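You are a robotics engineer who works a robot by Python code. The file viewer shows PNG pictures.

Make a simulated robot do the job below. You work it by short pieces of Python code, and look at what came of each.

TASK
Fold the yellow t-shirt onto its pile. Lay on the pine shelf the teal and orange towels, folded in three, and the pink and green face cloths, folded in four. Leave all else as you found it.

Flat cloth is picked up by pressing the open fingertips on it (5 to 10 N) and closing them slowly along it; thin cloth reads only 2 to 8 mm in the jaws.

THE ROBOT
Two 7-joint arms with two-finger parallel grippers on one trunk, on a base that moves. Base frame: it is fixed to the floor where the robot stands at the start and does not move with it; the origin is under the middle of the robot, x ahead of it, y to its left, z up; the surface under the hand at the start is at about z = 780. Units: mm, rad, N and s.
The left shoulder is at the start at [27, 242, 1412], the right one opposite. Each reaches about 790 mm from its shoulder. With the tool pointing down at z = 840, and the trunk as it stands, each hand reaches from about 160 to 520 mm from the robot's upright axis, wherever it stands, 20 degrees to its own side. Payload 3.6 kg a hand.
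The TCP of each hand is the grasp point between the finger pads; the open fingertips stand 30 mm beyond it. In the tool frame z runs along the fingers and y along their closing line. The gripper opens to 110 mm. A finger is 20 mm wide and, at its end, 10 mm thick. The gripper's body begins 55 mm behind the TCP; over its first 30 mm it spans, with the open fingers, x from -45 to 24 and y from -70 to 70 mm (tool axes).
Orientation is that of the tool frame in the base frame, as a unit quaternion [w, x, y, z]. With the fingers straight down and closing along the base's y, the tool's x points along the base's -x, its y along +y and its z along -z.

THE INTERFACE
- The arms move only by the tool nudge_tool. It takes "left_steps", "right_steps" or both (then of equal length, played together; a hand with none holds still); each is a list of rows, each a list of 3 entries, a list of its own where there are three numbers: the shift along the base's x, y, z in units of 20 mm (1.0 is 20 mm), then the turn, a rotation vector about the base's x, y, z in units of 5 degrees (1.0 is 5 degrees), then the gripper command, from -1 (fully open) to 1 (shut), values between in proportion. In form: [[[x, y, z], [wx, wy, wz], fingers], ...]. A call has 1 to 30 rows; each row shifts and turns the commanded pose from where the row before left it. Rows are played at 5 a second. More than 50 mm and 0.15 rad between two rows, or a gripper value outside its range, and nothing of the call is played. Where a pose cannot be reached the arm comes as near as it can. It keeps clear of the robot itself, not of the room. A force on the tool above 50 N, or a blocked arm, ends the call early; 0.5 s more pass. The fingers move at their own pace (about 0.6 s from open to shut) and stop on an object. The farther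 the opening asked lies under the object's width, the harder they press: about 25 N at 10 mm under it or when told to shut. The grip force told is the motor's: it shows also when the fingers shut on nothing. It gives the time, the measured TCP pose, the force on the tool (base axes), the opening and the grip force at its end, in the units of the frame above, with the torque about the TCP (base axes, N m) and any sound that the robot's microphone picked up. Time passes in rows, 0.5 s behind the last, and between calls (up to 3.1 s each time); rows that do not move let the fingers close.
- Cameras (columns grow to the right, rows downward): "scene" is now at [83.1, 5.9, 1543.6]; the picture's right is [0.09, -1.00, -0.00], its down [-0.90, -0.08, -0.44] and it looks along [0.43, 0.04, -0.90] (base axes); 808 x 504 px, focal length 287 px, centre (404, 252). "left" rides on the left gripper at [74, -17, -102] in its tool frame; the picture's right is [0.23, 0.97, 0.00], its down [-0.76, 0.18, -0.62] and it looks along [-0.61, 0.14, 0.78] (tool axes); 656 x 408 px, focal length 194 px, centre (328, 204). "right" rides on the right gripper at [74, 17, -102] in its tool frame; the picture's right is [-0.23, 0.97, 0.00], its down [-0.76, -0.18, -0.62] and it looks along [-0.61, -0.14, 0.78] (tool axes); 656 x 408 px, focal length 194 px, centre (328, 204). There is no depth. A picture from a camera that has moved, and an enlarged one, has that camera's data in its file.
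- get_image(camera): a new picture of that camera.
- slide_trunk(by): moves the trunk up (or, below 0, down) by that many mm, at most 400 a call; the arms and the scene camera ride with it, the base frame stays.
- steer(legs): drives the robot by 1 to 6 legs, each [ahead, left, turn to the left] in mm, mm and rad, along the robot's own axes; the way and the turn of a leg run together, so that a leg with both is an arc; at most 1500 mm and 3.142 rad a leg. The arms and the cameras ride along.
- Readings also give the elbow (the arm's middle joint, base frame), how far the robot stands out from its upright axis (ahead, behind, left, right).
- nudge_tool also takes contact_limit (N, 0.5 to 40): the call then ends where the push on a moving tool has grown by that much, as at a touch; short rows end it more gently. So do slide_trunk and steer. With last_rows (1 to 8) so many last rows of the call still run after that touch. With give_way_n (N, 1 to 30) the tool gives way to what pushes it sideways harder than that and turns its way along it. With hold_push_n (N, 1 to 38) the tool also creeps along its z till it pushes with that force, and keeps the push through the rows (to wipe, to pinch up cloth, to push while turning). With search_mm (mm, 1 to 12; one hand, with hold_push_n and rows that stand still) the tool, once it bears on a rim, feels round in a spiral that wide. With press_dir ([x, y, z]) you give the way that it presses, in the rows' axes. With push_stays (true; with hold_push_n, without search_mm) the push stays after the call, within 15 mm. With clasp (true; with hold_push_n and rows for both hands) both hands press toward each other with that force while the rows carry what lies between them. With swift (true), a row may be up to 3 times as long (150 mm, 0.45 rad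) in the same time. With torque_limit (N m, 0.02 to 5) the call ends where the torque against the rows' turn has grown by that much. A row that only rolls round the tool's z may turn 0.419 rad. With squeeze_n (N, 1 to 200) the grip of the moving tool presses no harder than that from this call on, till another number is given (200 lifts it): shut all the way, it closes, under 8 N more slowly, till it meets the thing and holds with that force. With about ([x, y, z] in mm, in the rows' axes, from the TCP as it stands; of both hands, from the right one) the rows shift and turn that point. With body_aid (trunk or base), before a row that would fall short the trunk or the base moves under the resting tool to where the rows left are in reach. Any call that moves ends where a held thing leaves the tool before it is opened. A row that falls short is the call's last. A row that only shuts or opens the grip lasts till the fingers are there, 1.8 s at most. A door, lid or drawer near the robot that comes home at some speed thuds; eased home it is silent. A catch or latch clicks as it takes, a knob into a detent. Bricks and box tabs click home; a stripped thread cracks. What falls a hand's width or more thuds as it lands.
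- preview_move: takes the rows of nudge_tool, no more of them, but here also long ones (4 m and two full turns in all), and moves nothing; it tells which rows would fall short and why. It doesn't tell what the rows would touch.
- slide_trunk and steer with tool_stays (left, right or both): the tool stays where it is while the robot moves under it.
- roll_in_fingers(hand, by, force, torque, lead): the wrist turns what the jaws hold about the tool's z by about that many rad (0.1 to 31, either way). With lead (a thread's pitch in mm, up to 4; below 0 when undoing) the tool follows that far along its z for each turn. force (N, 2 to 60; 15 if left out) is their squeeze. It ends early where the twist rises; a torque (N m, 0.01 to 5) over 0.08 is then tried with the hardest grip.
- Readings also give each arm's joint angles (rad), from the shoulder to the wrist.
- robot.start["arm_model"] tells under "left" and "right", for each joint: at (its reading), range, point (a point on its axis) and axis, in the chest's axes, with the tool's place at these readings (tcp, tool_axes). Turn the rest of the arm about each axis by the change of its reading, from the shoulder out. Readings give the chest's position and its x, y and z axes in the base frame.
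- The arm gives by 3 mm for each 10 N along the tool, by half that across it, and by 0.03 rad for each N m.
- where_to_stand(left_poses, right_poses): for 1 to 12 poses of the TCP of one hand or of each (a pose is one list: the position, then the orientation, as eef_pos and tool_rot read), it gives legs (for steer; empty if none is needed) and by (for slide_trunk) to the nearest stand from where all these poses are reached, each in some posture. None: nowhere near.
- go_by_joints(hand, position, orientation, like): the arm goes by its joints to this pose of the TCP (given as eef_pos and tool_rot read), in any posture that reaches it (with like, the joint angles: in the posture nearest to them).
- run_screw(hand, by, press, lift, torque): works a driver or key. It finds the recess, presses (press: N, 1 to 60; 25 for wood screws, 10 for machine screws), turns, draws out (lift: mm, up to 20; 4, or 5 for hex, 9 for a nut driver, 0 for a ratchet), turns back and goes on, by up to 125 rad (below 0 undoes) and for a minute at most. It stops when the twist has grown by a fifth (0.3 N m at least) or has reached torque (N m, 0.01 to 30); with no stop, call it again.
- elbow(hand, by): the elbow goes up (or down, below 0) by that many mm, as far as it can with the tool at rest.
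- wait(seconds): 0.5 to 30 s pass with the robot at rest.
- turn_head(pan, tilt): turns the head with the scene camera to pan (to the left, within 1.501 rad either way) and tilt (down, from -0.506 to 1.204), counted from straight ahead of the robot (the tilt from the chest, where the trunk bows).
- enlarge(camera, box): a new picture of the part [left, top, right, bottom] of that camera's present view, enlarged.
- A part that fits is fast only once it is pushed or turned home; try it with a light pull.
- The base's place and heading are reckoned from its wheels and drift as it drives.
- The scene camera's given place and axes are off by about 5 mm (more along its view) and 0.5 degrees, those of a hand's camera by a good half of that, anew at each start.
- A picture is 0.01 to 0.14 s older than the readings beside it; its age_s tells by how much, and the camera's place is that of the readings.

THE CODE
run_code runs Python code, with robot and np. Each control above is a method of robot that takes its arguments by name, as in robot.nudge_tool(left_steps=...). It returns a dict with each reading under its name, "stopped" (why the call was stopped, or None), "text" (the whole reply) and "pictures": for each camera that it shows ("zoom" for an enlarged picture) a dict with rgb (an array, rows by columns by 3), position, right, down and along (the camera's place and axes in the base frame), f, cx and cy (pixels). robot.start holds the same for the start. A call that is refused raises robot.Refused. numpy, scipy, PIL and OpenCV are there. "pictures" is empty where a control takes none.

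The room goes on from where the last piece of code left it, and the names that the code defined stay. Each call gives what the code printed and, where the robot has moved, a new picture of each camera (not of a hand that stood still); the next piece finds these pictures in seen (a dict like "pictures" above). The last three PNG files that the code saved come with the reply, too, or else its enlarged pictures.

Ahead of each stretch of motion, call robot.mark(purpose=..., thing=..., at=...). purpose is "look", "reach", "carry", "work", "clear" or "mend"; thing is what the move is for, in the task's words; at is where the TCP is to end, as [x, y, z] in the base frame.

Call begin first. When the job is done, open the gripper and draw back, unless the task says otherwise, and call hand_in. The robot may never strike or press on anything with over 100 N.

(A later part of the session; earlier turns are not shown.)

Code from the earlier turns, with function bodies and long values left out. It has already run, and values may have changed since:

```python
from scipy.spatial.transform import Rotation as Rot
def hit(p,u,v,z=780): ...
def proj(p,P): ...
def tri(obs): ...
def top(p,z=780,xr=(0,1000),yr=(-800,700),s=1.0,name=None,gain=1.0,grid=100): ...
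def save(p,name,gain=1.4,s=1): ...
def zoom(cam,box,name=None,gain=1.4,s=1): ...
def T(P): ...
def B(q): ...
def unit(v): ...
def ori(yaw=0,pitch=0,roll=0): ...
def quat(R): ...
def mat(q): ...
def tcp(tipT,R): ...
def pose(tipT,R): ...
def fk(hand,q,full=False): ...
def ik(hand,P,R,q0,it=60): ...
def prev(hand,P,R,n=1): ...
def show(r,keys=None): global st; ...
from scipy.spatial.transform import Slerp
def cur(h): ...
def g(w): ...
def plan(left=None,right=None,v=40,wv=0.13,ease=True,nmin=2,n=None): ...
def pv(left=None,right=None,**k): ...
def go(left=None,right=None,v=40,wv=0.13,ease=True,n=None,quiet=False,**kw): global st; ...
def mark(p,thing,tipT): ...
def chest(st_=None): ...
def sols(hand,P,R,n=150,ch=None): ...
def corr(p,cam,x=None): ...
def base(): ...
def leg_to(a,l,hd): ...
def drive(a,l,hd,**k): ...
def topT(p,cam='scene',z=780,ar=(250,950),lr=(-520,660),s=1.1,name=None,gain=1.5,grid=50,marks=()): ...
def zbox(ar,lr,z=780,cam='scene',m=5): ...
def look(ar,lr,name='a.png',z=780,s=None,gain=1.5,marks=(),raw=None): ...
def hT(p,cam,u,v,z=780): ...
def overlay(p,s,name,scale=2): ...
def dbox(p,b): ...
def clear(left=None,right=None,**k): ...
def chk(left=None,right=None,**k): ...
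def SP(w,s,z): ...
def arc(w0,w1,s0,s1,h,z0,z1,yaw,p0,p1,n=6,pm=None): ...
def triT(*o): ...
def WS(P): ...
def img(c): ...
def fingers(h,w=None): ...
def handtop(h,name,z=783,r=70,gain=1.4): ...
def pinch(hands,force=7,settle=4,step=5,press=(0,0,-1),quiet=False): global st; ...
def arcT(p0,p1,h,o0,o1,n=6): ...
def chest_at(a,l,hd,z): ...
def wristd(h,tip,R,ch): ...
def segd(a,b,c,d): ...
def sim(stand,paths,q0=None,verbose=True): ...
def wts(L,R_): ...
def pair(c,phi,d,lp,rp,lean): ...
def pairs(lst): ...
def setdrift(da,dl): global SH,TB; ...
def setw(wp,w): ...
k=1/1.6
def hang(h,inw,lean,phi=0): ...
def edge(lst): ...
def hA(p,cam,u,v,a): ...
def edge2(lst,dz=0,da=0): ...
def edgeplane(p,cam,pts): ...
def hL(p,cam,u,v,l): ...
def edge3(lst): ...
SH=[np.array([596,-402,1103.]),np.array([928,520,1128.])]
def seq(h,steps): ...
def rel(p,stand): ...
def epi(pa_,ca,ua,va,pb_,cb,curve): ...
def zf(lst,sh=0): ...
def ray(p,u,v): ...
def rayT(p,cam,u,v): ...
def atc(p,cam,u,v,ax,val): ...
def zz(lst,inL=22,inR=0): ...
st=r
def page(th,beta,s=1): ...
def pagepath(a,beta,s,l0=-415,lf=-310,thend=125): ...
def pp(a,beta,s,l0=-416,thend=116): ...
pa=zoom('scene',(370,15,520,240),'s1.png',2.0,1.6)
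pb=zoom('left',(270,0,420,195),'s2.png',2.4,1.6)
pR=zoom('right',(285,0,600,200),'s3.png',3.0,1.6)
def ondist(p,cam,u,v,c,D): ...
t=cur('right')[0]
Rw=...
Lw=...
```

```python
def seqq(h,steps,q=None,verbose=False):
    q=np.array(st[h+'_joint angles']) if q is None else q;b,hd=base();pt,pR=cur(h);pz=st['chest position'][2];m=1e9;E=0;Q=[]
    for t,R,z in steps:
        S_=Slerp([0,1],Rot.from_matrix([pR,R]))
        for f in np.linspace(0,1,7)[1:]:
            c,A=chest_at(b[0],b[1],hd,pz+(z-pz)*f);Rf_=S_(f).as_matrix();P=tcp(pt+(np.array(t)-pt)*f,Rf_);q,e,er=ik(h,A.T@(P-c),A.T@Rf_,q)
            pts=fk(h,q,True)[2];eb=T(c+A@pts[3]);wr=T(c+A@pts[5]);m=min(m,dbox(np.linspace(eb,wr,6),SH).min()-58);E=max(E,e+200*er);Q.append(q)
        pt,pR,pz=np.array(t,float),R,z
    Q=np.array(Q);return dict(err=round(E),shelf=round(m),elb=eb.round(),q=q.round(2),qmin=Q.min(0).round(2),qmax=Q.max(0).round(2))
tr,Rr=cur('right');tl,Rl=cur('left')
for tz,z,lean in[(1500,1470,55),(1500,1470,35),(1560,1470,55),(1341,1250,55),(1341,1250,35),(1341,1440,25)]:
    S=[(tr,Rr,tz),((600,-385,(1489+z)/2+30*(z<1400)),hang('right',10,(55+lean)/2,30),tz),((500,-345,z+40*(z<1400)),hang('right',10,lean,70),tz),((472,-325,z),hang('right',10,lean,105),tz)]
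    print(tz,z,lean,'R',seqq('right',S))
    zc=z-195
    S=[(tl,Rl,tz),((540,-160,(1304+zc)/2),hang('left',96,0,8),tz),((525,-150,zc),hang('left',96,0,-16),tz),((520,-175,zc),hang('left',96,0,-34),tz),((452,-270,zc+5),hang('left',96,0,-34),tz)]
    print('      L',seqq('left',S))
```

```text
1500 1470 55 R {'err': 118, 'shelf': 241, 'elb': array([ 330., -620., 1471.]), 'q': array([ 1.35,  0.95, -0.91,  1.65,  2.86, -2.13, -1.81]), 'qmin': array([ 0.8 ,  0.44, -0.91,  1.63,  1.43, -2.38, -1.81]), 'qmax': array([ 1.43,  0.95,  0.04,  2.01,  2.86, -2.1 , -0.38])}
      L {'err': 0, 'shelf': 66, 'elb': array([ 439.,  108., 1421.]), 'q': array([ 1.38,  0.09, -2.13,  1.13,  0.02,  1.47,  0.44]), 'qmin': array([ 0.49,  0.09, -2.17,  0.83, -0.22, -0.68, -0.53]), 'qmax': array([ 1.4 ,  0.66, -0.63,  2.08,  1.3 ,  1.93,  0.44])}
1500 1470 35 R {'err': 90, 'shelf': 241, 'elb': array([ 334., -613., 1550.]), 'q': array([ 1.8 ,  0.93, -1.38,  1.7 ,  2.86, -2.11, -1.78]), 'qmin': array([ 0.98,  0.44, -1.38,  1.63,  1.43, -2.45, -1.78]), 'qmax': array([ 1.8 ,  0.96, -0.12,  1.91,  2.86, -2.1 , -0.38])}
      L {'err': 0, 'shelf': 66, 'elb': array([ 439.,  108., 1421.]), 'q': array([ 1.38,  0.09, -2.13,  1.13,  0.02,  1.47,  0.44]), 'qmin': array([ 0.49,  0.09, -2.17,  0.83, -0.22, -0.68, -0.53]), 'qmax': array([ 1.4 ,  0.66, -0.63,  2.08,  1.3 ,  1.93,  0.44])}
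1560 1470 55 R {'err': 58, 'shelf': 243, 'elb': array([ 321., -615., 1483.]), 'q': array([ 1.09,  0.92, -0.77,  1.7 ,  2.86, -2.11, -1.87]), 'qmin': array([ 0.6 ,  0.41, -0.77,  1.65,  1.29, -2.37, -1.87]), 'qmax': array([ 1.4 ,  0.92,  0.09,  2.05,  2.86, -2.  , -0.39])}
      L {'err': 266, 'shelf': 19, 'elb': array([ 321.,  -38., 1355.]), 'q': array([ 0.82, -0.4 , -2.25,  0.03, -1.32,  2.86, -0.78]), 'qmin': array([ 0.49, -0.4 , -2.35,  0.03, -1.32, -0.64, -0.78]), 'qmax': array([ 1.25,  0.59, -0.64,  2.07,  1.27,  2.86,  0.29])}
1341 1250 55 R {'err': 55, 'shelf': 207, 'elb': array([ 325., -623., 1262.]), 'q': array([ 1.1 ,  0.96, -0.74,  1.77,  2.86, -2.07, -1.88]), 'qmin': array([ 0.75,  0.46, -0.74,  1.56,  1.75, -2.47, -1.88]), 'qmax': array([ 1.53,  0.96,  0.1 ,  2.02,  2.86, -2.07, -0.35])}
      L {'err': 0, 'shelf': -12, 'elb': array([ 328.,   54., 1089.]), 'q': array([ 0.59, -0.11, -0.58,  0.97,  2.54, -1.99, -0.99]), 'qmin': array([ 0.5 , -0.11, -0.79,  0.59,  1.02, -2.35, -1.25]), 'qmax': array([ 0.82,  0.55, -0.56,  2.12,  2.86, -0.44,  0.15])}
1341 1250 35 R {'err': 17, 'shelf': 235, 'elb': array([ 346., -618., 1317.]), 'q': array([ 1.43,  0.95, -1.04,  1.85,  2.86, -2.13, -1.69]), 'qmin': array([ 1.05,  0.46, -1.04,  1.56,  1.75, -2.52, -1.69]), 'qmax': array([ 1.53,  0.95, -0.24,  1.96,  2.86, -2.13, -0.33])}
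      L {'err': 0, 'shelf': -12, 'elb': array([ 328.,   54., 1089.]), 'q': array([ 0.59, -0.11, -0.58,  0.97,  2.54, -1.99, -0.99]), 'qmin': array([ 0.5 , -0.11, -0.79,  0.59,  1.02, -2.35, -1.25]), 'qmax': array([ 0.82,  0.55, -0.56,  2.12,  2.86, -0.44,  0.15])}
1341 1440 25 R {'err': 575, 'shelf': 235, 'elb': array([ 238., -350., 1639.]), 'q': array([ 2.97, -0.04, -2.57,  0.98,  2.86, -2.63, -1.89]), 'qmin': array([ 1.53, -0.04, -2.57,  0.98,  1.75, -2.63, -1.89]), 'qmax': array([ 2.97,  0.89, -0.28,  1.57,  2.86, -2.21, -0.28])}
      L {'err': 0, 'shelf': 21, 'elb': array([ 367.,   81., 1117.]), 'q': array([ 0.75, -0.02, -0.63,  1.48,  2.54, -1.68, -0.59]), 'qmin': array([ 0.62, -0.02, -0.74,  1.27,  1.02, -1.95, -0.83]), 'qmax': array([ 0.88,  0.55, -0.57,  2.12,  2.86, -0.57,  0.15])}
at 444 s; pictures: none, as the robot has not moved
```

```python
def Rz(p):return Rot.from_euler('z',p,degrees=True).as_matrix()
for pos in[(640,-390,1475),(560,-390,1470),(490,-400,1400),(480,-410,1330)]:
    for th,be,ph in[(55,30,10),(55,45,15),(70,35,20),(70,50,25)]:
        R1=Rz(ph)@page(th,be,1);mid=Slerp([0,1],Rot.from_matrix([Rr,R1]))(0.5).as_matrix()
        o=seqq('right',[((tr+pos)/2+[0,0,15],mid,1341),(pos,R1,1341)]);print(pos,th,be,ph,'dir',T(R1[:,2]),o['err'],o['elb'],o['q'])
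```

```text
(640, -390, 1475) 55 30 10 dir [ 0.41  0.58 -0.71] 0 [ 419. -528. 1373.] [ 1.64  0.52 -0.3   1.27  2.56 -2.76 -1.28]
(640, -390, 1475) 55 45 15 dir [ 0.58  0.57 -0.58] 0 [ 424. -521. 1327.] [ 1.46  0.48 -0.09  1.54  2.29 -2.62 -1.4 ]
(640, -390, 1475) 70 35 20 dir [ 0.44  0.46 -0.77] 0 [ 418. -527. 1385.] [ 1.68  0.53 -0.39  1.31  2.59 -2.85 -1.44]
(640, -390, 1475) 70 50 25 dir [ 0.6   0.52 -0.6 ] 0 [ 426. -517. 1330.] [ 1.48  0.47 -0.11  1.56  2.3  -2.7  -1.62]
(560, -390, 1470) 55 30 10 dir [ 0.41  0.58 -0.71] 0 [ 388. -577. 1355.] [ 1.56  0.72 -0.32  1.63  2.78 -2.68 -1.07]
(560, -390, 1470) 55 45 15 dir [ 0.58  0.57 -0.58] 0 [ 393. -569. 1315.] [ 1.4   0.66 -0.1   1.84  2.54 -2.6  -1.15]
(560, -390, 1470) 70 35 20 dir [ 0.44  0.46 -0.77] 0 [ 386. -577. 1374.] [ 1.65  0.73 -0.43  1.65  2.82 -2.78 -1.22]
(560, -390, 1470) 70 50 25 dir [ 0.6   0.52 -0.6 ] 0 [ 395. -567. 1322.] [ 1.43  0.66 -0.13  1.86  2.57 -2.68 -1.36]
(490, -400, 1400) 55 30 10 dir [ 0.41  0.58 -0.71] 0 [ 342. -616. 1287.] [ 1.21  0.87 -0.06  2.04  2.84 -2.57 -1.03]
(490, -400, 1400) 55 45 15 dir [ 0.58  0.57 -0.58] 0 [ 343. -604. 1249.] [ 1.05  0.79  0.16  2.21  2.65 -2.52 -1.1 ]
(490, -400, 1400) 70 35 20 dir [ 0.44  0.46 -0.77] 0 [ 343. -620. 1310.] [ 1.32  0.9  -0.2   2.07  2.86 -2.64 -1.19]
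(490, -400, 1400) 70 50 25 dir [ 0.6   0.52 -0.6 ] 0 [ 347. -603. 1257.] [ 1.09  0.79  0.12  2.23  2.68 -2.6  -1.3 ]
(480, -410, 1330) 55 30 10 dir [ 0.41  0.58 -0.71] 0 [ 311. -615. 1219.] [ 0.85  0.84  0.18  2.2   2.77 -2.55 -1.13]
(480, -410, 1330) 55 45 15 dir [ 0.58  0.57 -0.58] 0 [ 307. -591. 1177.] [ 0.71  0.71  0.39  2.35  2.6  -2.52 -1.23]
(480, -410, 1330) 70 35 20 dir [ 0.44  0.46 -0.77] 0 [ 317. -621. 1240.] [ 0.94  0.88  0.07  2.24  2.78 -2.64 -1.26]
(480, -410, 1330) 70 50 25 dir [ 0.6   0.52 -0.6 ] 0 [ 312. -592. 1183.] [ 0.74  0.72  0.35  2.38  2.62 -2.6  -1.42]
at 444 s; pictures: none, as the robot has not moved
```

```python
mark('work','green face cloth',(635,-385,1478))
Rw=[((635,-385,1478),Rz(20)@page(58,45,1),0)]
if chk(None,Rw,v=25,wv=0.1): r=go(None,Rw,v=25,wv=0.1)
```

```text
right {'ikerr': 0} q [ 1.49  0.48 -0.12  1.51  2.36 -2.65 -1.45]
15 rows; every row is in reach
t 447.2 stopped: None
left tip [ 578.41 -194.8  1304.25] dir [ 0.5  -0.86  0.1 ] y [ 0.87  0.5  -0.  ] F [ 0.71 -0.13  0.7 ] w 30.6 0.1 elb [ 333.  171. 1097.] q [ 0.61  0.27 -0.6   2.13  1.02 -0.77  0.15]
right tip [ 634.73 -386.12 1477.71] dir [ 0.53  0.6  -0.6 ] y [ 0.3  -0.8  -0.53] F [ 0.17 -0.15  0.4 ] w 3.8 24.8 elb [ 412. -544. 1341.] q [ 1.51  0.57 -0.22  1.5   2.32 -2.46 -1.58]
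base [ 108.78 -136.23] -0.3 chest [ 127.68 -137.76 1342.1 ] [0.9175, -0.3952, -0.045] [540.0, 320.0, 380.0, 470.0]
   right joints allow a turn about the tool's z of : [5.236, -1.571]
   stops so far : 2
at 448 s; pictures: scene, right
```

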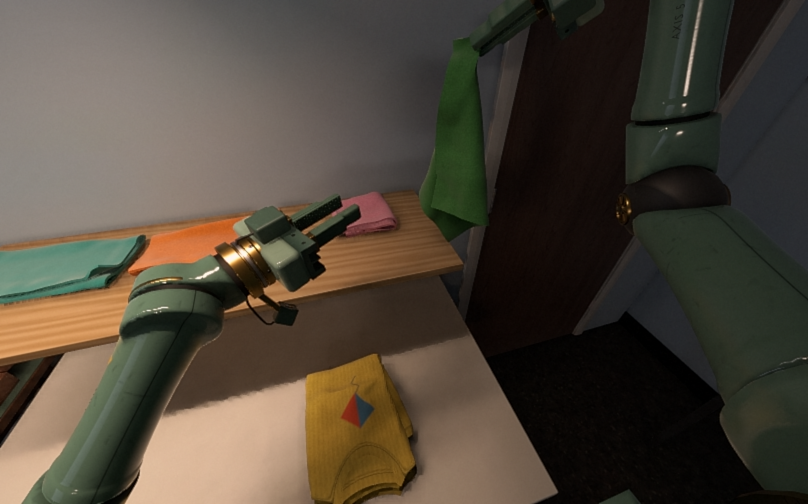

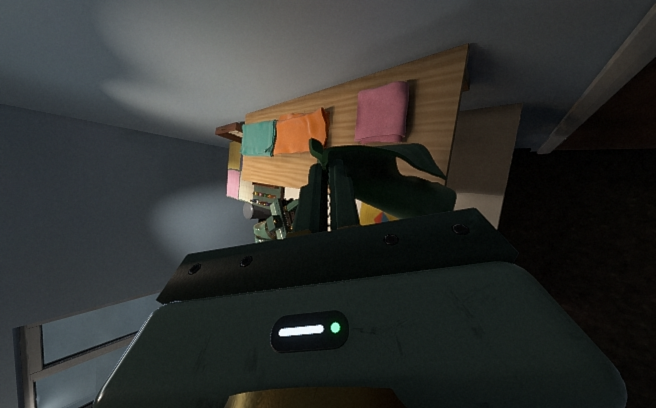

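```python
pa=zoom('scene',(370,15,520,250),'s1.png',2.0,1.6)
pb=zoom('left',(270,0,440,205),'s2.png',2.4,1.6)
pR=zoom('right',(250,0,656,260),'s3.png',3.0,1.6)
```

```text
at 452 s; pictures: s1.png, s2.png, s3.png
```

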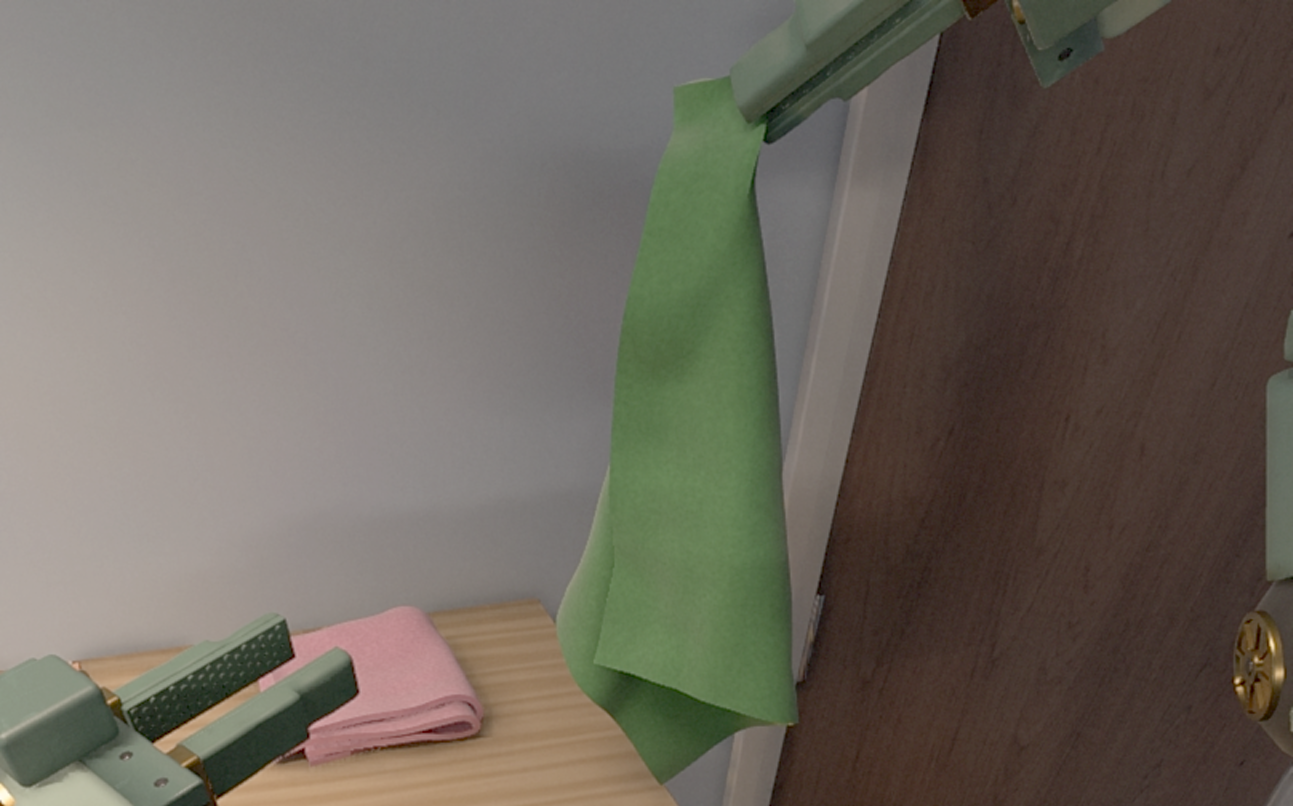

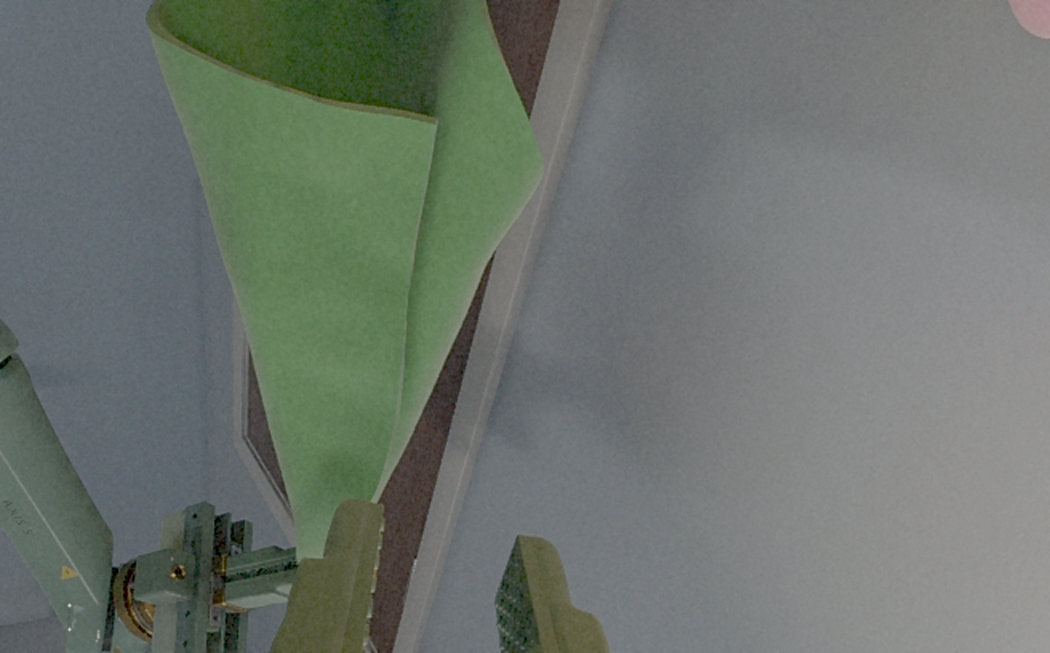

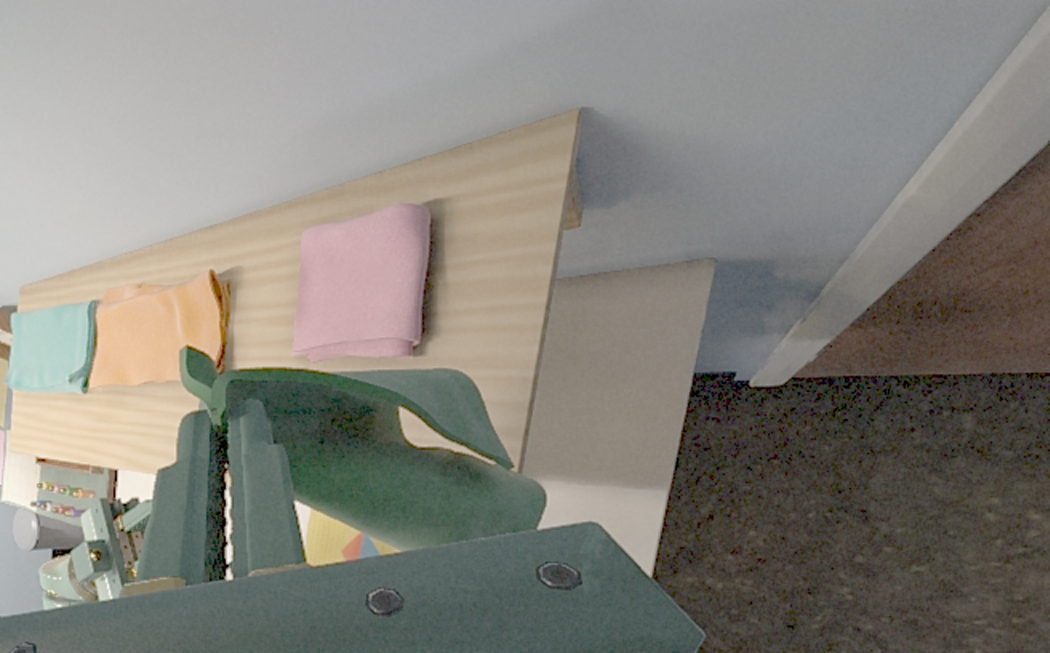

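```python
C,e=triT(('scene',pa,595*k,663*k),('left',pb,437*k,121*k));print('corner',C,e)
eb=[(437,121),(428,190),(415,260),(406,330),(402,400),(392,460)]
for u,v in[(604,625),(612,570),(610,490),(614,400)]:print('held',epi(pa,'scene',u,v,pb,'left',eb))
bb=[(437,121),(390,113),(330,102),(270,84),(200,55),(150,22)]
for u,v in[(620,670),(650,680),(690,695),(740,713),(793,723)]:print('side',epi(pa,'scene',u,v,pb,'left',bb))
fb=[(487,0),(510,70),(532,125),(543,170),(500,245),(450,350)]
for u,v in[(557,630),(580,690),(620,728),(590,545)]:print('behind',epi(pa,'scene',u,v,pb,'left',fb))
```

```text
corner [ 639.84 -339.46 1238.62] [0. 0.]
held (np.float64(0.0), array([ 644.24, -344.91, 1257.64]), array([428.62, 185.24]))
held (np.float64(0.0), array([ 646.16, -347.9 , 1286.79]), array([413.76, 269.66]))
held (np.float64(0.2), array([ 648.59, -344.8 , 1326.87]), array([403.66, 371.03]))
held (np.float64(0.4), array([ 652.  , -345.33, 1366.63]), array([393.72, 449.66]))
side (np.float64(0.2), array([ 627.31, -348.19, 1240.23]), array([393.24, 113.55]))
side (np.float64(0.2), array([ 611.11, -357.67, 1242.09]), array([338.28, 103.52]))
side (np.float64(0.0), array([ 591.61, -370.41, 1242.69]), array([270.,  84.]))
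side (np.float64(0.2), array([ 572.51, -387.86, 1241.07]), array([198.28,  53.86]))
side (np.float64(0.6), array([ 562.07, -411.15, 1237.72]), array([150.,  22.]))
behind (np.float64(0.2), array([ 679.26, -332.28, 1238.32]), array([537.69, 148.28]))
behind (np.float64(0.2), array([ 655.4 , -338.29, 1212.8 ]), array([497.31,  31.38]))
behind (np.float64(21.6), array([ 649.27, -354.18, 1199.3 ]), array([487.,   0.]))
behind (np.float64(0.4), array([ 686.36, -351.96, 1281.92]), array([491.38, 263.1 ]))
at 452 s; pictures: none, as the robot has not moved
```

```python
tr,Rr=cur('right');tl,Rl=cur('left');relA=C-tr
for tz in(1341,1401):
  dz=tz-1341
  for pos,dphi in[((600,-340,1478),15),((600,-340,1478),28),((580,-310,1478),28),((600,-340,1515),20),((620,-310,1478),28)]:
    pos=np.array(pos,float)+[0,0,dz];R1=Rz(dphi)@Rr;A_=pos+Rot.from_euler('z',dphi,degrees=True).apply(relA)
    o=seqq('right',[(tr+[0,0,dz],Rr,tz),(pos,R1,tz)])
    hd_=-147+dphi+17;Rg=hang('left',96,0,hd_+90);d=T(Rg[:,2]);G=A_+22*d+[0,0,12]
    o2=seqq('left',[(tl+[0,0,dz],Rl,tz),(G-80*d,Rg,tz),(G,Rg,tz)]);cam=T(tcp(G,Rg)+Rg@[80,-17,-110])
    print(tz,pos,dphi,'A',A_.round(),'R',o['err'],o['q'],'| L',o2['err'],o2['shelf'],o2['q'],o2['qmax'][4],'cam',round(float(dbox(cam,SH))-22))
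```

```text
1341 [ 600. -340. 1478.] 15 A [ 593. -294. 1239.] R 0 [ 1.52  0.55 -0.26  1.51  2.53 -2.46 -1.64] | L 0 32 [ 1.13 -0.17 -0.7   0.71  2.71 -1.69 -0.95] 2.86 cam 9
1341 [ 600. -340. 1478.] 28 A [ 583. -296. 1239.] R 0 [ 1.57  0.53 -0.3   1.32  2.73 -2.55 -1.79] | L 0 24 [ 0.97 -0.   -0.8   1.18  2.47 -1.17 -0.97] 2.59 cam 10
1341 [ 580. -310. 1478.] 28 A [ 563. -266. 1239.] R 0 [ 1.54  0.5  -0.3   1.46  2.69 -2.49 -1.72] | L 0 25 [ 0.91  0.11 -0.81  1.37  2.45 -1.13 -0.91] 2.6 cam 19
1341 [ 600. -340. 1515.] 20 A [ 589. -294. 1276.] R 0 [ 1.67  0.52 -0.32  1.31  2.64 -2.53 -1.69] | L 0 52 [ 1.12 -0.07 -0.79  0.99  2.65 -1.41 -0.91] 2.78 cam 46
1341 [ 620. -310. 1478.] 28 A [ 603. -266. 1239.] R 0 [ 1.59  0.42 -0.29  1.26  2.62 -2.55 -1.82] | L 0 24 [ 1.    0.04 -0.77  1.13  2.54 -1.26 -0.97] 2.67 cam 9
1401 [ 600. -340. 1538.] 15 A [ 593. -294. 1299.] R 0 [ 1.5   0.53 -0.26  1.48  2.51 -2.47 -1.66] | L 0 93 [ 1.14 -0.21 -0.66  0.61  2.71 -1.75 -0.95] 2.86 cam 69
1401 [ 600. -340. 1538.] 28 A [ 583. -296. 1299.] R 0 [ 1.56  0.51 -0.3   1.28  2.71 -2.57 -1.81] | L 0 84 [ 0.97 -0.02 -0.79  1.13  2.49 -1.2  -0.98] 2.61 cam 69
1401 [ 580. -310. 1538.] 28 A [ 563. -266. 1299.] R 0 [ 1.53  0.49 -0.3   1.42  2.68 -2.5  -1.74] | L 0 84 [ 0.9   0.09 -0.8   1.33  2.47 -1.16 -0.92] 2.61 cam 73
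1401 [ 600. -340. 1575.] 20 A [ 589. -294. 1336.] R 0 [ 1.66  0.51 -0.32  1.28  2.62 -2.54 -1.71] | L 0 112 [ 1.12 -0.09 -0.78  0.92  2.67 -1.45 -0.93] 2.8 cam 106
1401 [ 620. -310. 1538.] 28 A [ 603. -266. 1299.] R 0 [ 1.57  0.41 -0.28  1.21  2.6  -2.56 -1.84] | L 0 83 [ 0.99  0.02 -0.76  1.07  2.56 -1.29 -0.98] 2.69 cam 69
at 452 s; pictures: none, as the robot has not moved
```

```python
mark('reach','green face cloth',(566,-298,1278))
Rw=[((590,-322,1505),Rz(27)@Rr,0)]
Lw=[((594,-182,1276),hang('left',96,0,-14),26)]
if chk(Lw,Rw,v=20,wv=0.075): r=go(Lw,Rw,v=20,wv=0.075)
```

```text
left {'arm_sh': 54, 'cam_sh': 40, 'ikerr': 0} q [ 0.96  0.27 -0.68  1.31  2.7  -1.43 -0.82]
right {'ikerr': 0} q [ 1.64  0.5  -0.33  1.32  2.71 -2.53 -1.73]
12 rows; every row is in reach
t 454.9 stopped: None
left tip [ 593.47 -182.24 1276.14] dir [-0.24 -0.96  0.11] y [ 0.97 -0.24  0.  ] F [0.46 0.2  0.9 ] w 27.6 0.0 elb [ 403.  162. 1167.] q [ 0.94  0.25 -0.63  1.32  2.65 -1.46 -0.79]
right tip [ 590.22 -321.63 1505.57] dir [ 0.2   0.78 -0.6 ] y [ 0.62 -0.57 -0.53] F [ 0.25 -0.33  0.7 ] w 3.8 24.8 elb [ 420. -528. 1379.] q [ 1.66  0.52 -0.38  1.32  2.7  -2.46 -1.78]
base [ 108.78 -136.23] -0.3 chest [ 127.52 -138.16 1341.8 ] [0.9175, -0.3952, -0.0449] [600.0, 320.0, 380.0, 460.0]
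   left joints allow a turn about the tool's z of : [2.793, -3.84]
   right joints allow a turn about the tool's z of : [5.236, -1.571]
   stops so far : 2
at 455 s; pictures: scene, right, left
```

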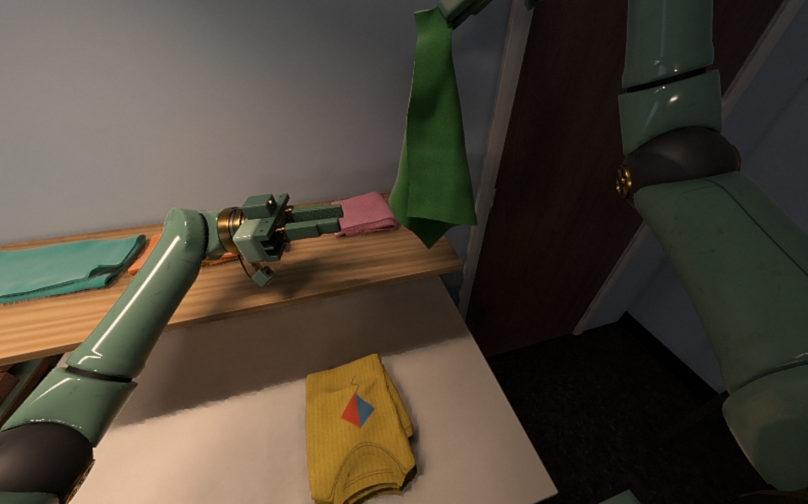

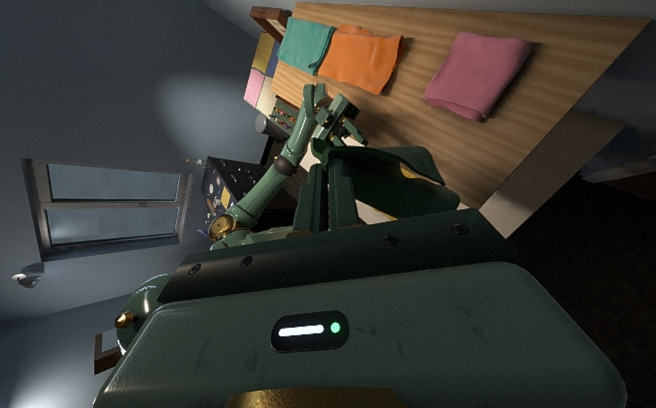

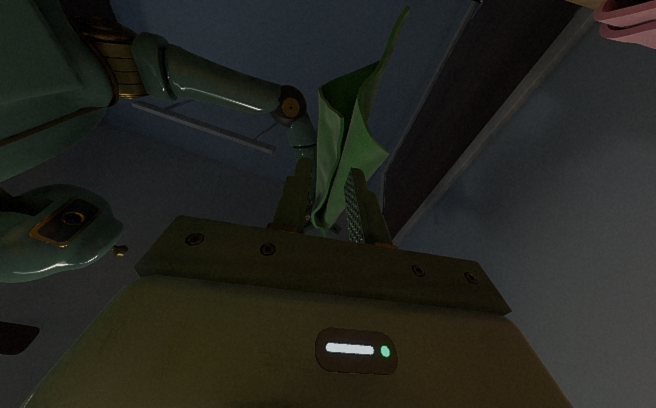

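```python
pa=zoom('scene',(340,60,500,260),'s1.png',2.0,1.6)
pb=zoom('left',(260,10,420,215),'s2.png',2.4,1.6)
```

```text
at 460 s; pictures: s1.png, s2.png
```

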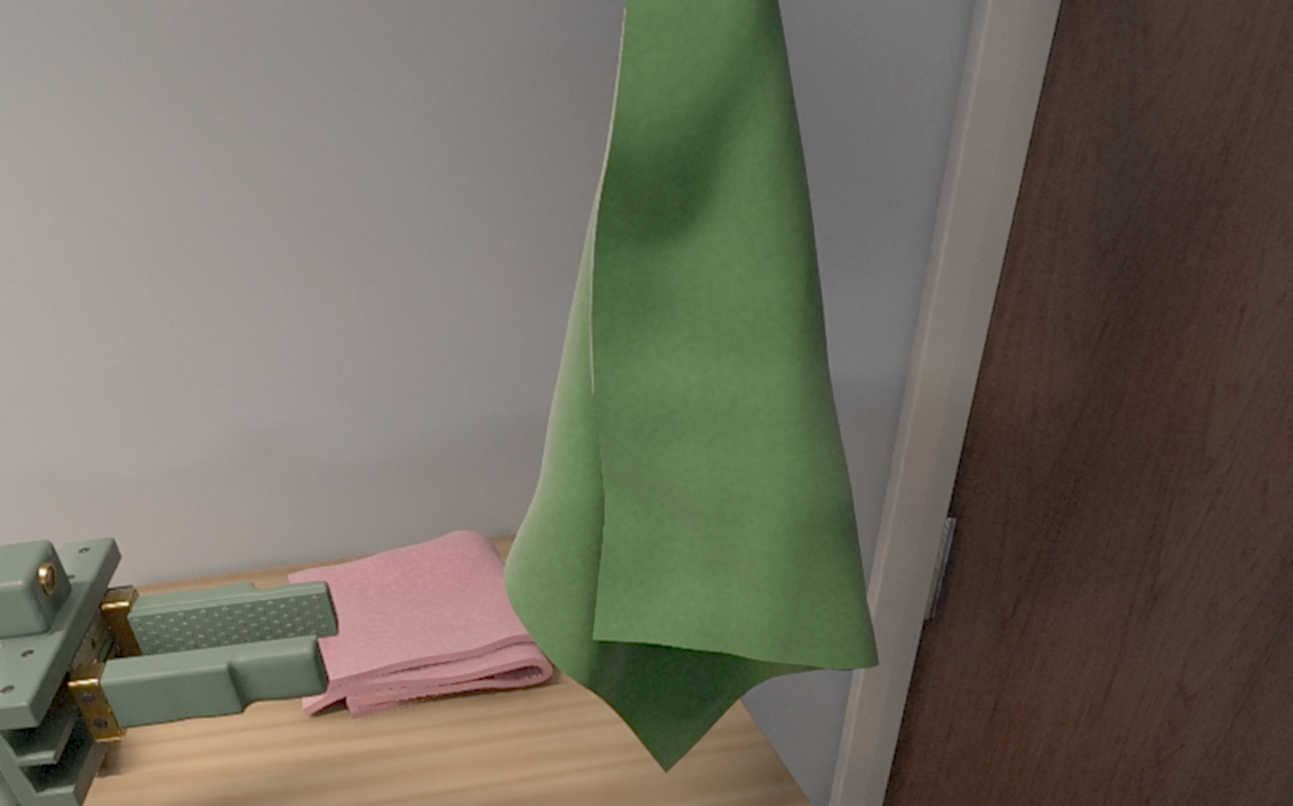

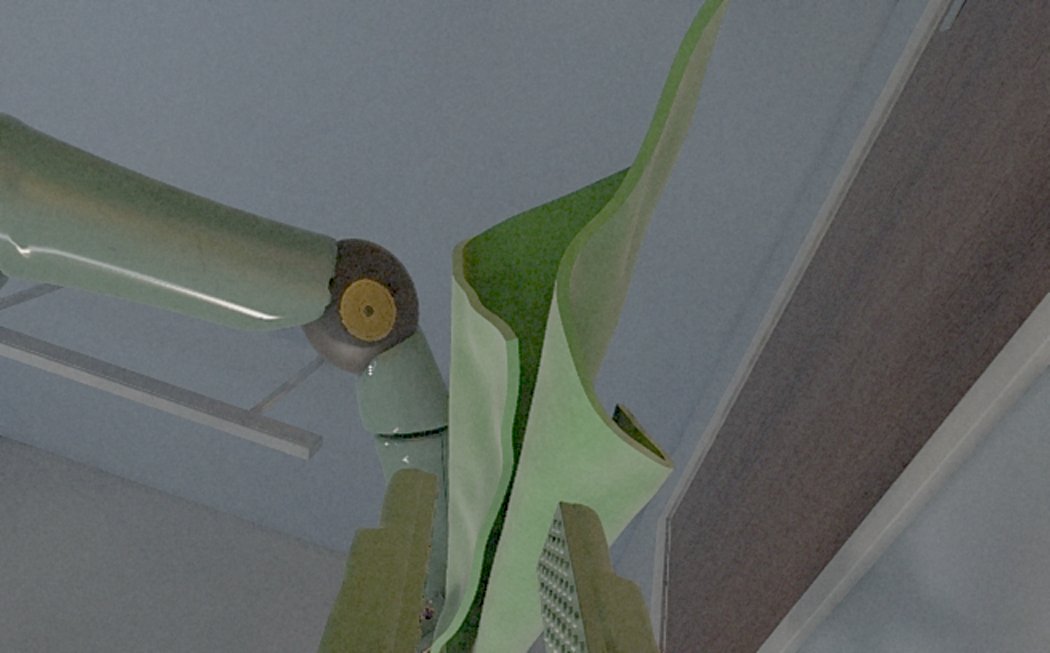

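```python
C,e=triT(('scene',pa,594*k,640*k),('left',pb,512*k,341*k));print('corner',C,e)
eb=[(512,341),(515,400),(509,440),(510,475),(495,520),(480,570)]
for u,v in[(600,585),(604,510),(596,410),(592,330)]:print('held',epi(pa,'scene',u,v,pb,'left',eb))
bb=[(512,341),(500,322),(478,305),(462,280),(458,250)]
for u,v in[(630,642),(670,645),(720,651),(800,662),(876,664)]:print('side',epi(pa,'scene',u,v,pb,'left',bb))
fb=[(670,467),(620,430),(590,390),(568,340),(559,285),(572,245),(620,195),(660,120),(715,5)]
for u,v in[(505,585),(520,620),(550,658),(590,688),(630,728),(667,770)]:print('behind',epi(pa,'scene',u,v,pb,'left',fb))
for l_ in(-275,-295):print('ridge silhouette at l',l_,[atc(pb,'left',u*k,v*k,1,l_).round() for u,v in[(548,320),(535,380),(522,450)]])
```

```text
corner [ 577.48 -275.9  1267.5 ] [0.8 0.8]
held (np.float64(0.0), array([ 582.91, -280.06, 1286.6 ]), array([514.59, 391.86]))
held (np.float64(0.2), array([ 587.61, -282.82, 1314.02]), array([509.48, 456.9 ]))
held (np.float64(0.0), array([ 589.36, -279.94, 1350.63]), array([490.86, 533.79]))
held (np.float64(4.6), array([ 590.15, -280.21, 1375.09]), array([480., 570.]))
side (np.float64(0.0), array([ 570.49, -288.08, 1267.79]), array([500.41, 322.66]))
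side (np.float64(0.0), array([ 561.58, -300.57, 1269.64]), array([484.83, 310.28]))
side (np.float64(0.0), array([ 551.37, -316.2 , 1270.41]), array([470.28, 292.93]))
side (np.float64(0.0), array([ 538.6 , -342.36, 1268.72]), array([459.79, 263.45]))
side (np.float64(2.2), array([ 529.68, -367.86, 1269.85]), array([458., 250.]))
behind (np.float64(0.2), array([ 617.65, -252.11, 1271.84]), array([609.66, 416.21]))
behind (np.float64(0.2), array([ 605.17, -254.54, 1262.94]), array([583.17, 374.48]))
behind (np.float64(0.2), array([ 593.25, -263.25, 1250.79]), array([563.66, 313.45]))
behind (np.float64(0.0), array([ 588.31, -278.18, 1236.82]), array([570.66, 249.14]))
behind (np.float64(0.2), array([ 600.94, -300.39, 1202.76]), array([658.62, 122.59]))
behind (np.float64(3.0), array([ 604.07, -319.8 , 1174.01]), array([715.,   5.]))
ridge silhouette at l -275 [array([ 588., -275., 1258.]), array([ 589., -275., 1278.]), array([ 592., -275., 1305.])]
ridge silhouette at l -295 [array([ 586., -295., 1264.]), array([ 588., -295., 1286.]), array([ 591., -295., 1316.])]
at 460 s; pictures: none, as the robot has not moved
```

```python
tl,Rl=cur('left');dz=80
def wedge(C,phi=-16,inw=110,roll=0):
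    Rg=hang('left',inw,roll,phi);u=np.array([np.sin(np.radians(phi)),-np.cos(np.radians(phi)),0]);n=np.array([np.cos(np.radians(phi)),np.sin(np.radians(phi)),0])
    c=C-7*n
    return [(c-60*u+[0,0,-36],Rg,20),(c+15*u+[0,0,-10],Rg,20),(c+25*u+2*n+[0,0,15],Rg,20)]
for roll in(0,-10,10):
    Wg=wedge(C+[0,0,dz],roll=roll);print(roll,T(Wg[0][1][:,2]),T(Wg[0][1][:,1]),seqq('left',[(tl+[0,0,dz],Rl,1341+dz)]+[(w[0],w[1],1341+dz) for w in Wg]),[round(float(dbox(T(tcp(w[0],w[1])+w[1]@[80,-17,-110]),SH))-22) for w in Wg])
```

```text
0 [-0.26 -0.9   0.34] [ 0.96 -0.28  0.  ] {'err': 0, 'shelf': 47, 'elb': array([ 386.,   58., 1234.]), 'q': array([ 0.87, -0.09, -0.63,  1.1 ,  2.64, -1.36, -1.03]), 'qmin': array([ 0.82, -0.09, -0.63,  1.02,  2.64, -1.61, -1.06]), 'qmax': array([ 0.94,  0.24, -0.58,  1.3 ,  2.81, -1.36, -0.79])} [38, 66, 91]
-10 [-0.2  -0.92  0.34] [ 0.95 -0.27 -0.17] {'err': 0, 'shelf': 48, 'elb': array([ 382.,   70., 1226.]), 'q': array([ 0.84, -0.05, -0.67,  1.19,  2.6 , -1.23, -0.88]), 'qmin': array([ 0.79, -0.05, -0.67,  1.12,  2.6 , -1.49, -0.91]), 'qmax': array([ 0.94,  0.24, -0.6 ,  1.3 ,  2.77, -1.23, -0.79])} [45, 77, 100]
10 [-0.32 -0.89  0.34] [ 0.95 -0.27  0.17] {'err': 0, 'shelf': 51, 'elb': array([ 392.,   47., 1246.]), 'q': array([ 0.91, -0.13, -0.59,  1.  ,  2.68, -1.5 , -1.17]), 'qmin': array([ 0.87, -0.13, -0.63,  0.91,  2.66, -1.75, -1.2 ]), 'qmax': array([ 0.94,  0.24, -0.55,  1.3 ,  2.85, -1.47, -0.79])} [37, 63, 88]
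at 460 s; pictures: none, as the robot has not moved
```

```python
mark('reach','green face cloth',(567,-298,1362))
r=robot.slide_trunk(by=80);st=r
Wg=wedge(C+[0,0,80],roll=-10)
if chk(Wg[:1],None,v=20): r=go(Wg[:1],None,v=20)
```

```text
left {'wrist_sh': 51, 'arm_sh': 54, 'cam_sh': 53, 'ikerr': 0} q [ 0.73 -0.01 -0.41  1.13  2.62 -1.59 -0.76]
5 rows; every row is in reach
t 464.5 stopped: None
left tip [ 587.05 -216.68 1312.49] dir [-0.2  -0.92  0.33] y [ 0.95 -0.27 -0.17] F [ 0.67 -0.04  0.9 ] w 20.5 0.1 elb [ 362.   89. 1202.] q [ 0.73 -0.01 -0.41  1.14  2.6  -1.58 -0.75]
right tip [ 590.44 -321.69 1585.49] dir [ 0.21  0.77 -0.6 ] y [ 0.62 -0.58 -0.53] F [ 0.25 -0.33  0.6 ] w 3.8 25.2 elb [ 396. -547. 1476.] q [ 1.7   0.61 -0.58  1.28  2.67 -2.25 -1.99]
base [ 108.78 -136.23] -0.3 chest [ 118.25 -138.07 1421.1 ] [0.9183, -0.3955, -0.0187] [580.0, 320.0, 300.0, 480.0]
   left joints allow a turn about the tool's z of : [2.269, -3.84]
   stops so far : 2
at 464 s; pictures: scene, right, left
```

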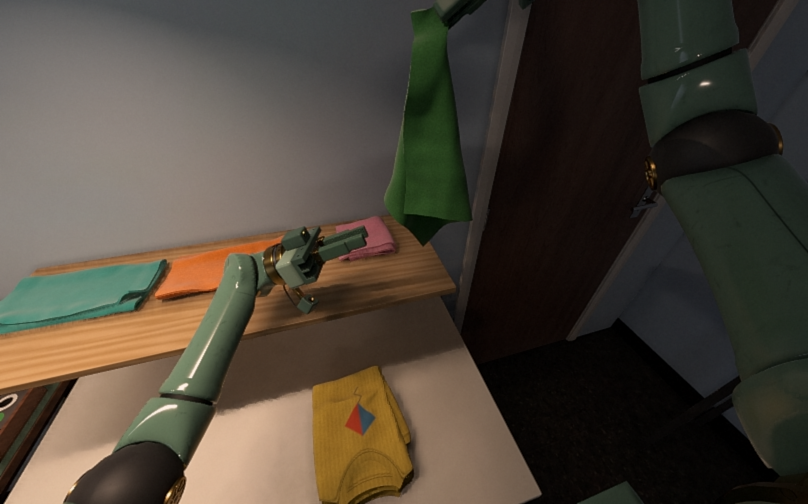

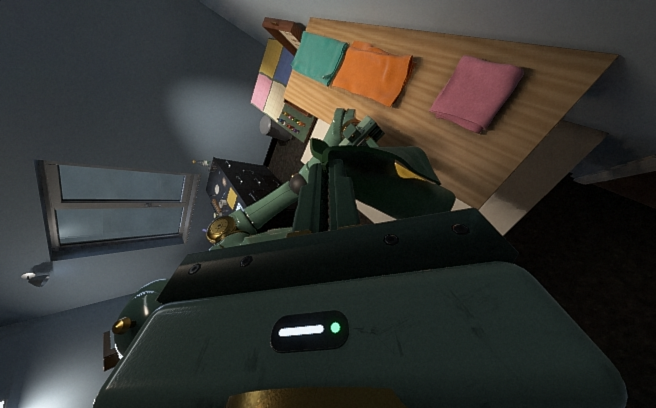

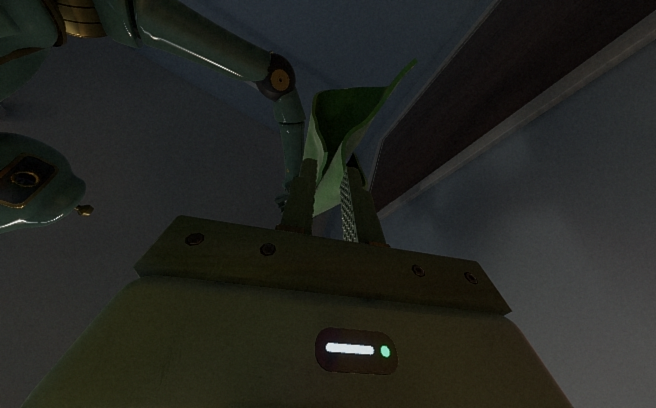

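```python
pa=zoom('scene',(350,130,490,260),'s1.png',2.0,1.6)
pb=zoom('left',(270,70,400,225),'s2.png',2.4,1.6)
```

```text
at 464 s; pictures: s1.png, s2.png
```

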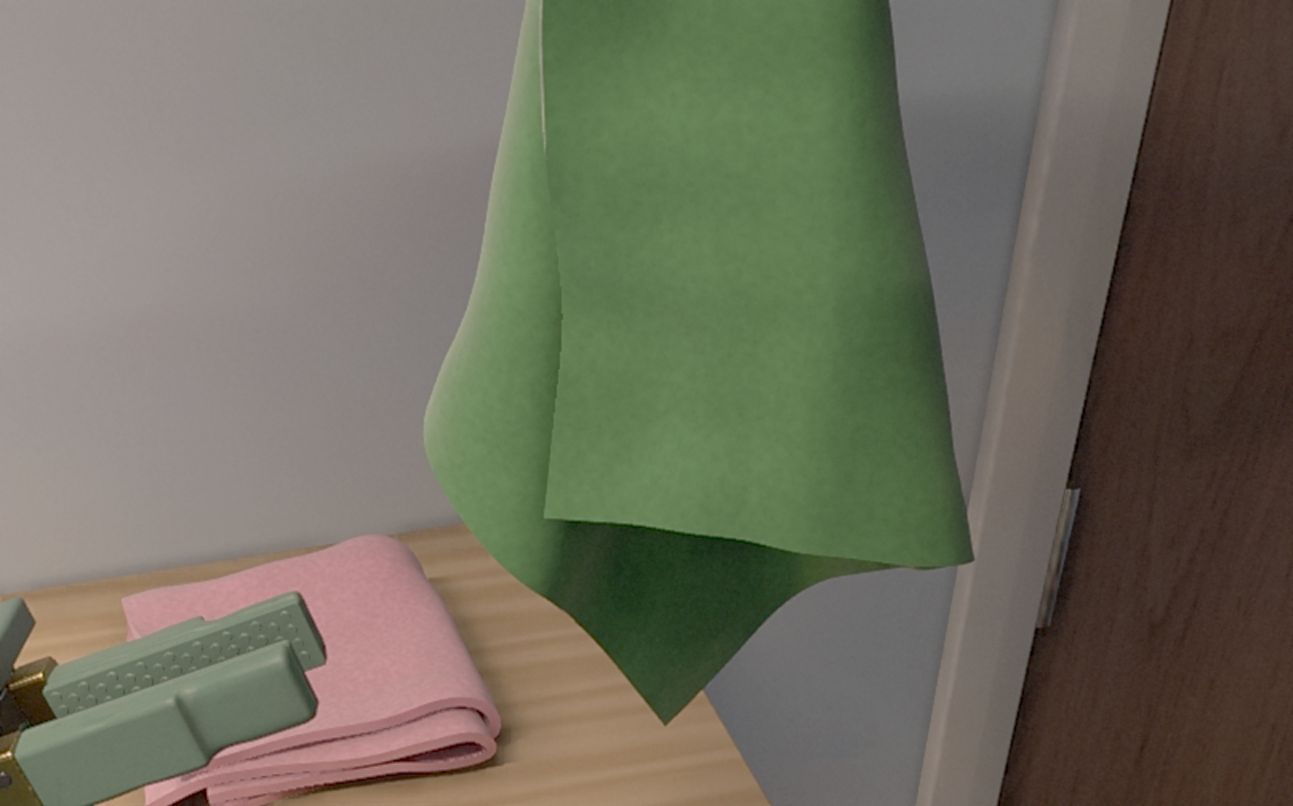

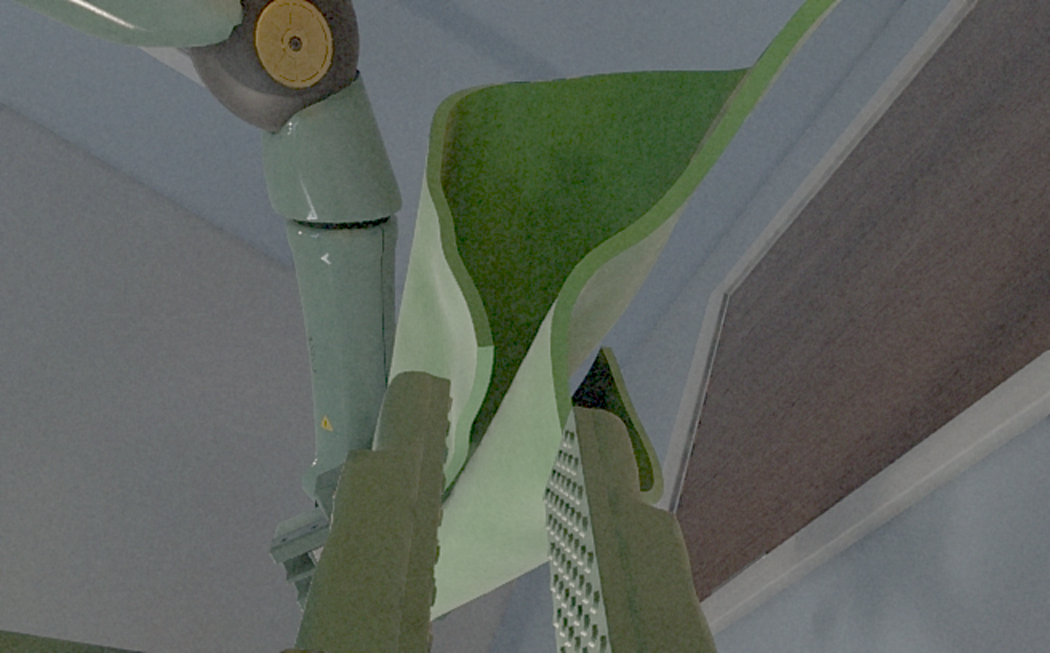

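```python
C,e=triT(('scene',pa,545*k,518*k),('left',pb,486*k,347*k));print('corner',C,e)
print('ridge',epi(pa,'scene',520,580,pb,'left',[(562,400),(558,350),(562,305),(580,270),(620,240)]),epi(pa,'scene',560,608,pb,'left',[(562,400),(558,350),(562,305),(580,270),(620,240),(670,200)]))
Wg=wedge(C,roll=-10);print([w[0].round() for w in Wg])
if chk(Wg[1:],None,v=22): r=go(Wg[1:],None,v=20)
pa=zoom('scene',(350,130,490,260),'s1.png',2.0,1.6)
pb=zoom('left',(270,90,400,235),'s2.png',2.4,1.6)
```

```text
corner [ 580.17 -275.62 1346.97] [0.1 0.1]
ridge (np.float64(0.0), array([ 591.12, -272.05, 1322.1 ]), array([561.72, 308.1 ])) (np.float64(0.0), array([ 594.32, -284.14, 1308.62]), array([614.48, 244.14]))
[array([ 590., -216., 1311.]), array([ 569., -288., 1337.]), array([ 568., -298., 1362.])]
left {'wrist_sh': 53, 'arm_sh': 56, 'cam_sh': 56, 'ikerr': 0} q [ 0.78 -0.16 -0.47  1.18  2.43 -1.38 -0.75]
7 rows; every row is in reach
t 466.9 stopped: None
left tip [ 568.03 -298.36 1361.83] dir [-0.2  -0.92  0.34] y [ 0.95 -0.27 -0.17] F [0.54 0.01 0.8 ] w 17.6 0.1 elb [ 368.   40. 1216.] q [ 0.77 -0.16 -0.47  1.18  2.42 -1.39 -0.74]
right tip [ 590.39 -321.83 1585.49] dir [ 0.21  0.77 -0.6 ] y [ 0.62 -0.58 -0.53] F [ 0.2  -0.46  0.5 ] w 3.8 25.0 elb [ 396. -547. 1476.] q [ 1.7   0.61 -0.58  1.28  2.67 -2.25 -1.99]
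base [ 108.78 -136.23] -0.3 chest [ 118.43 -137.99 1421.3 ] [0.9183, -0.3956, -0.0187] [560.0, 320.0, 300.0, 480.0]
   left joints allow a turn about the tool's z of : [1.396, -4.014]
   stops so far : 2
at 469 s; pictures: scene, left, s1.png, s2.png
```

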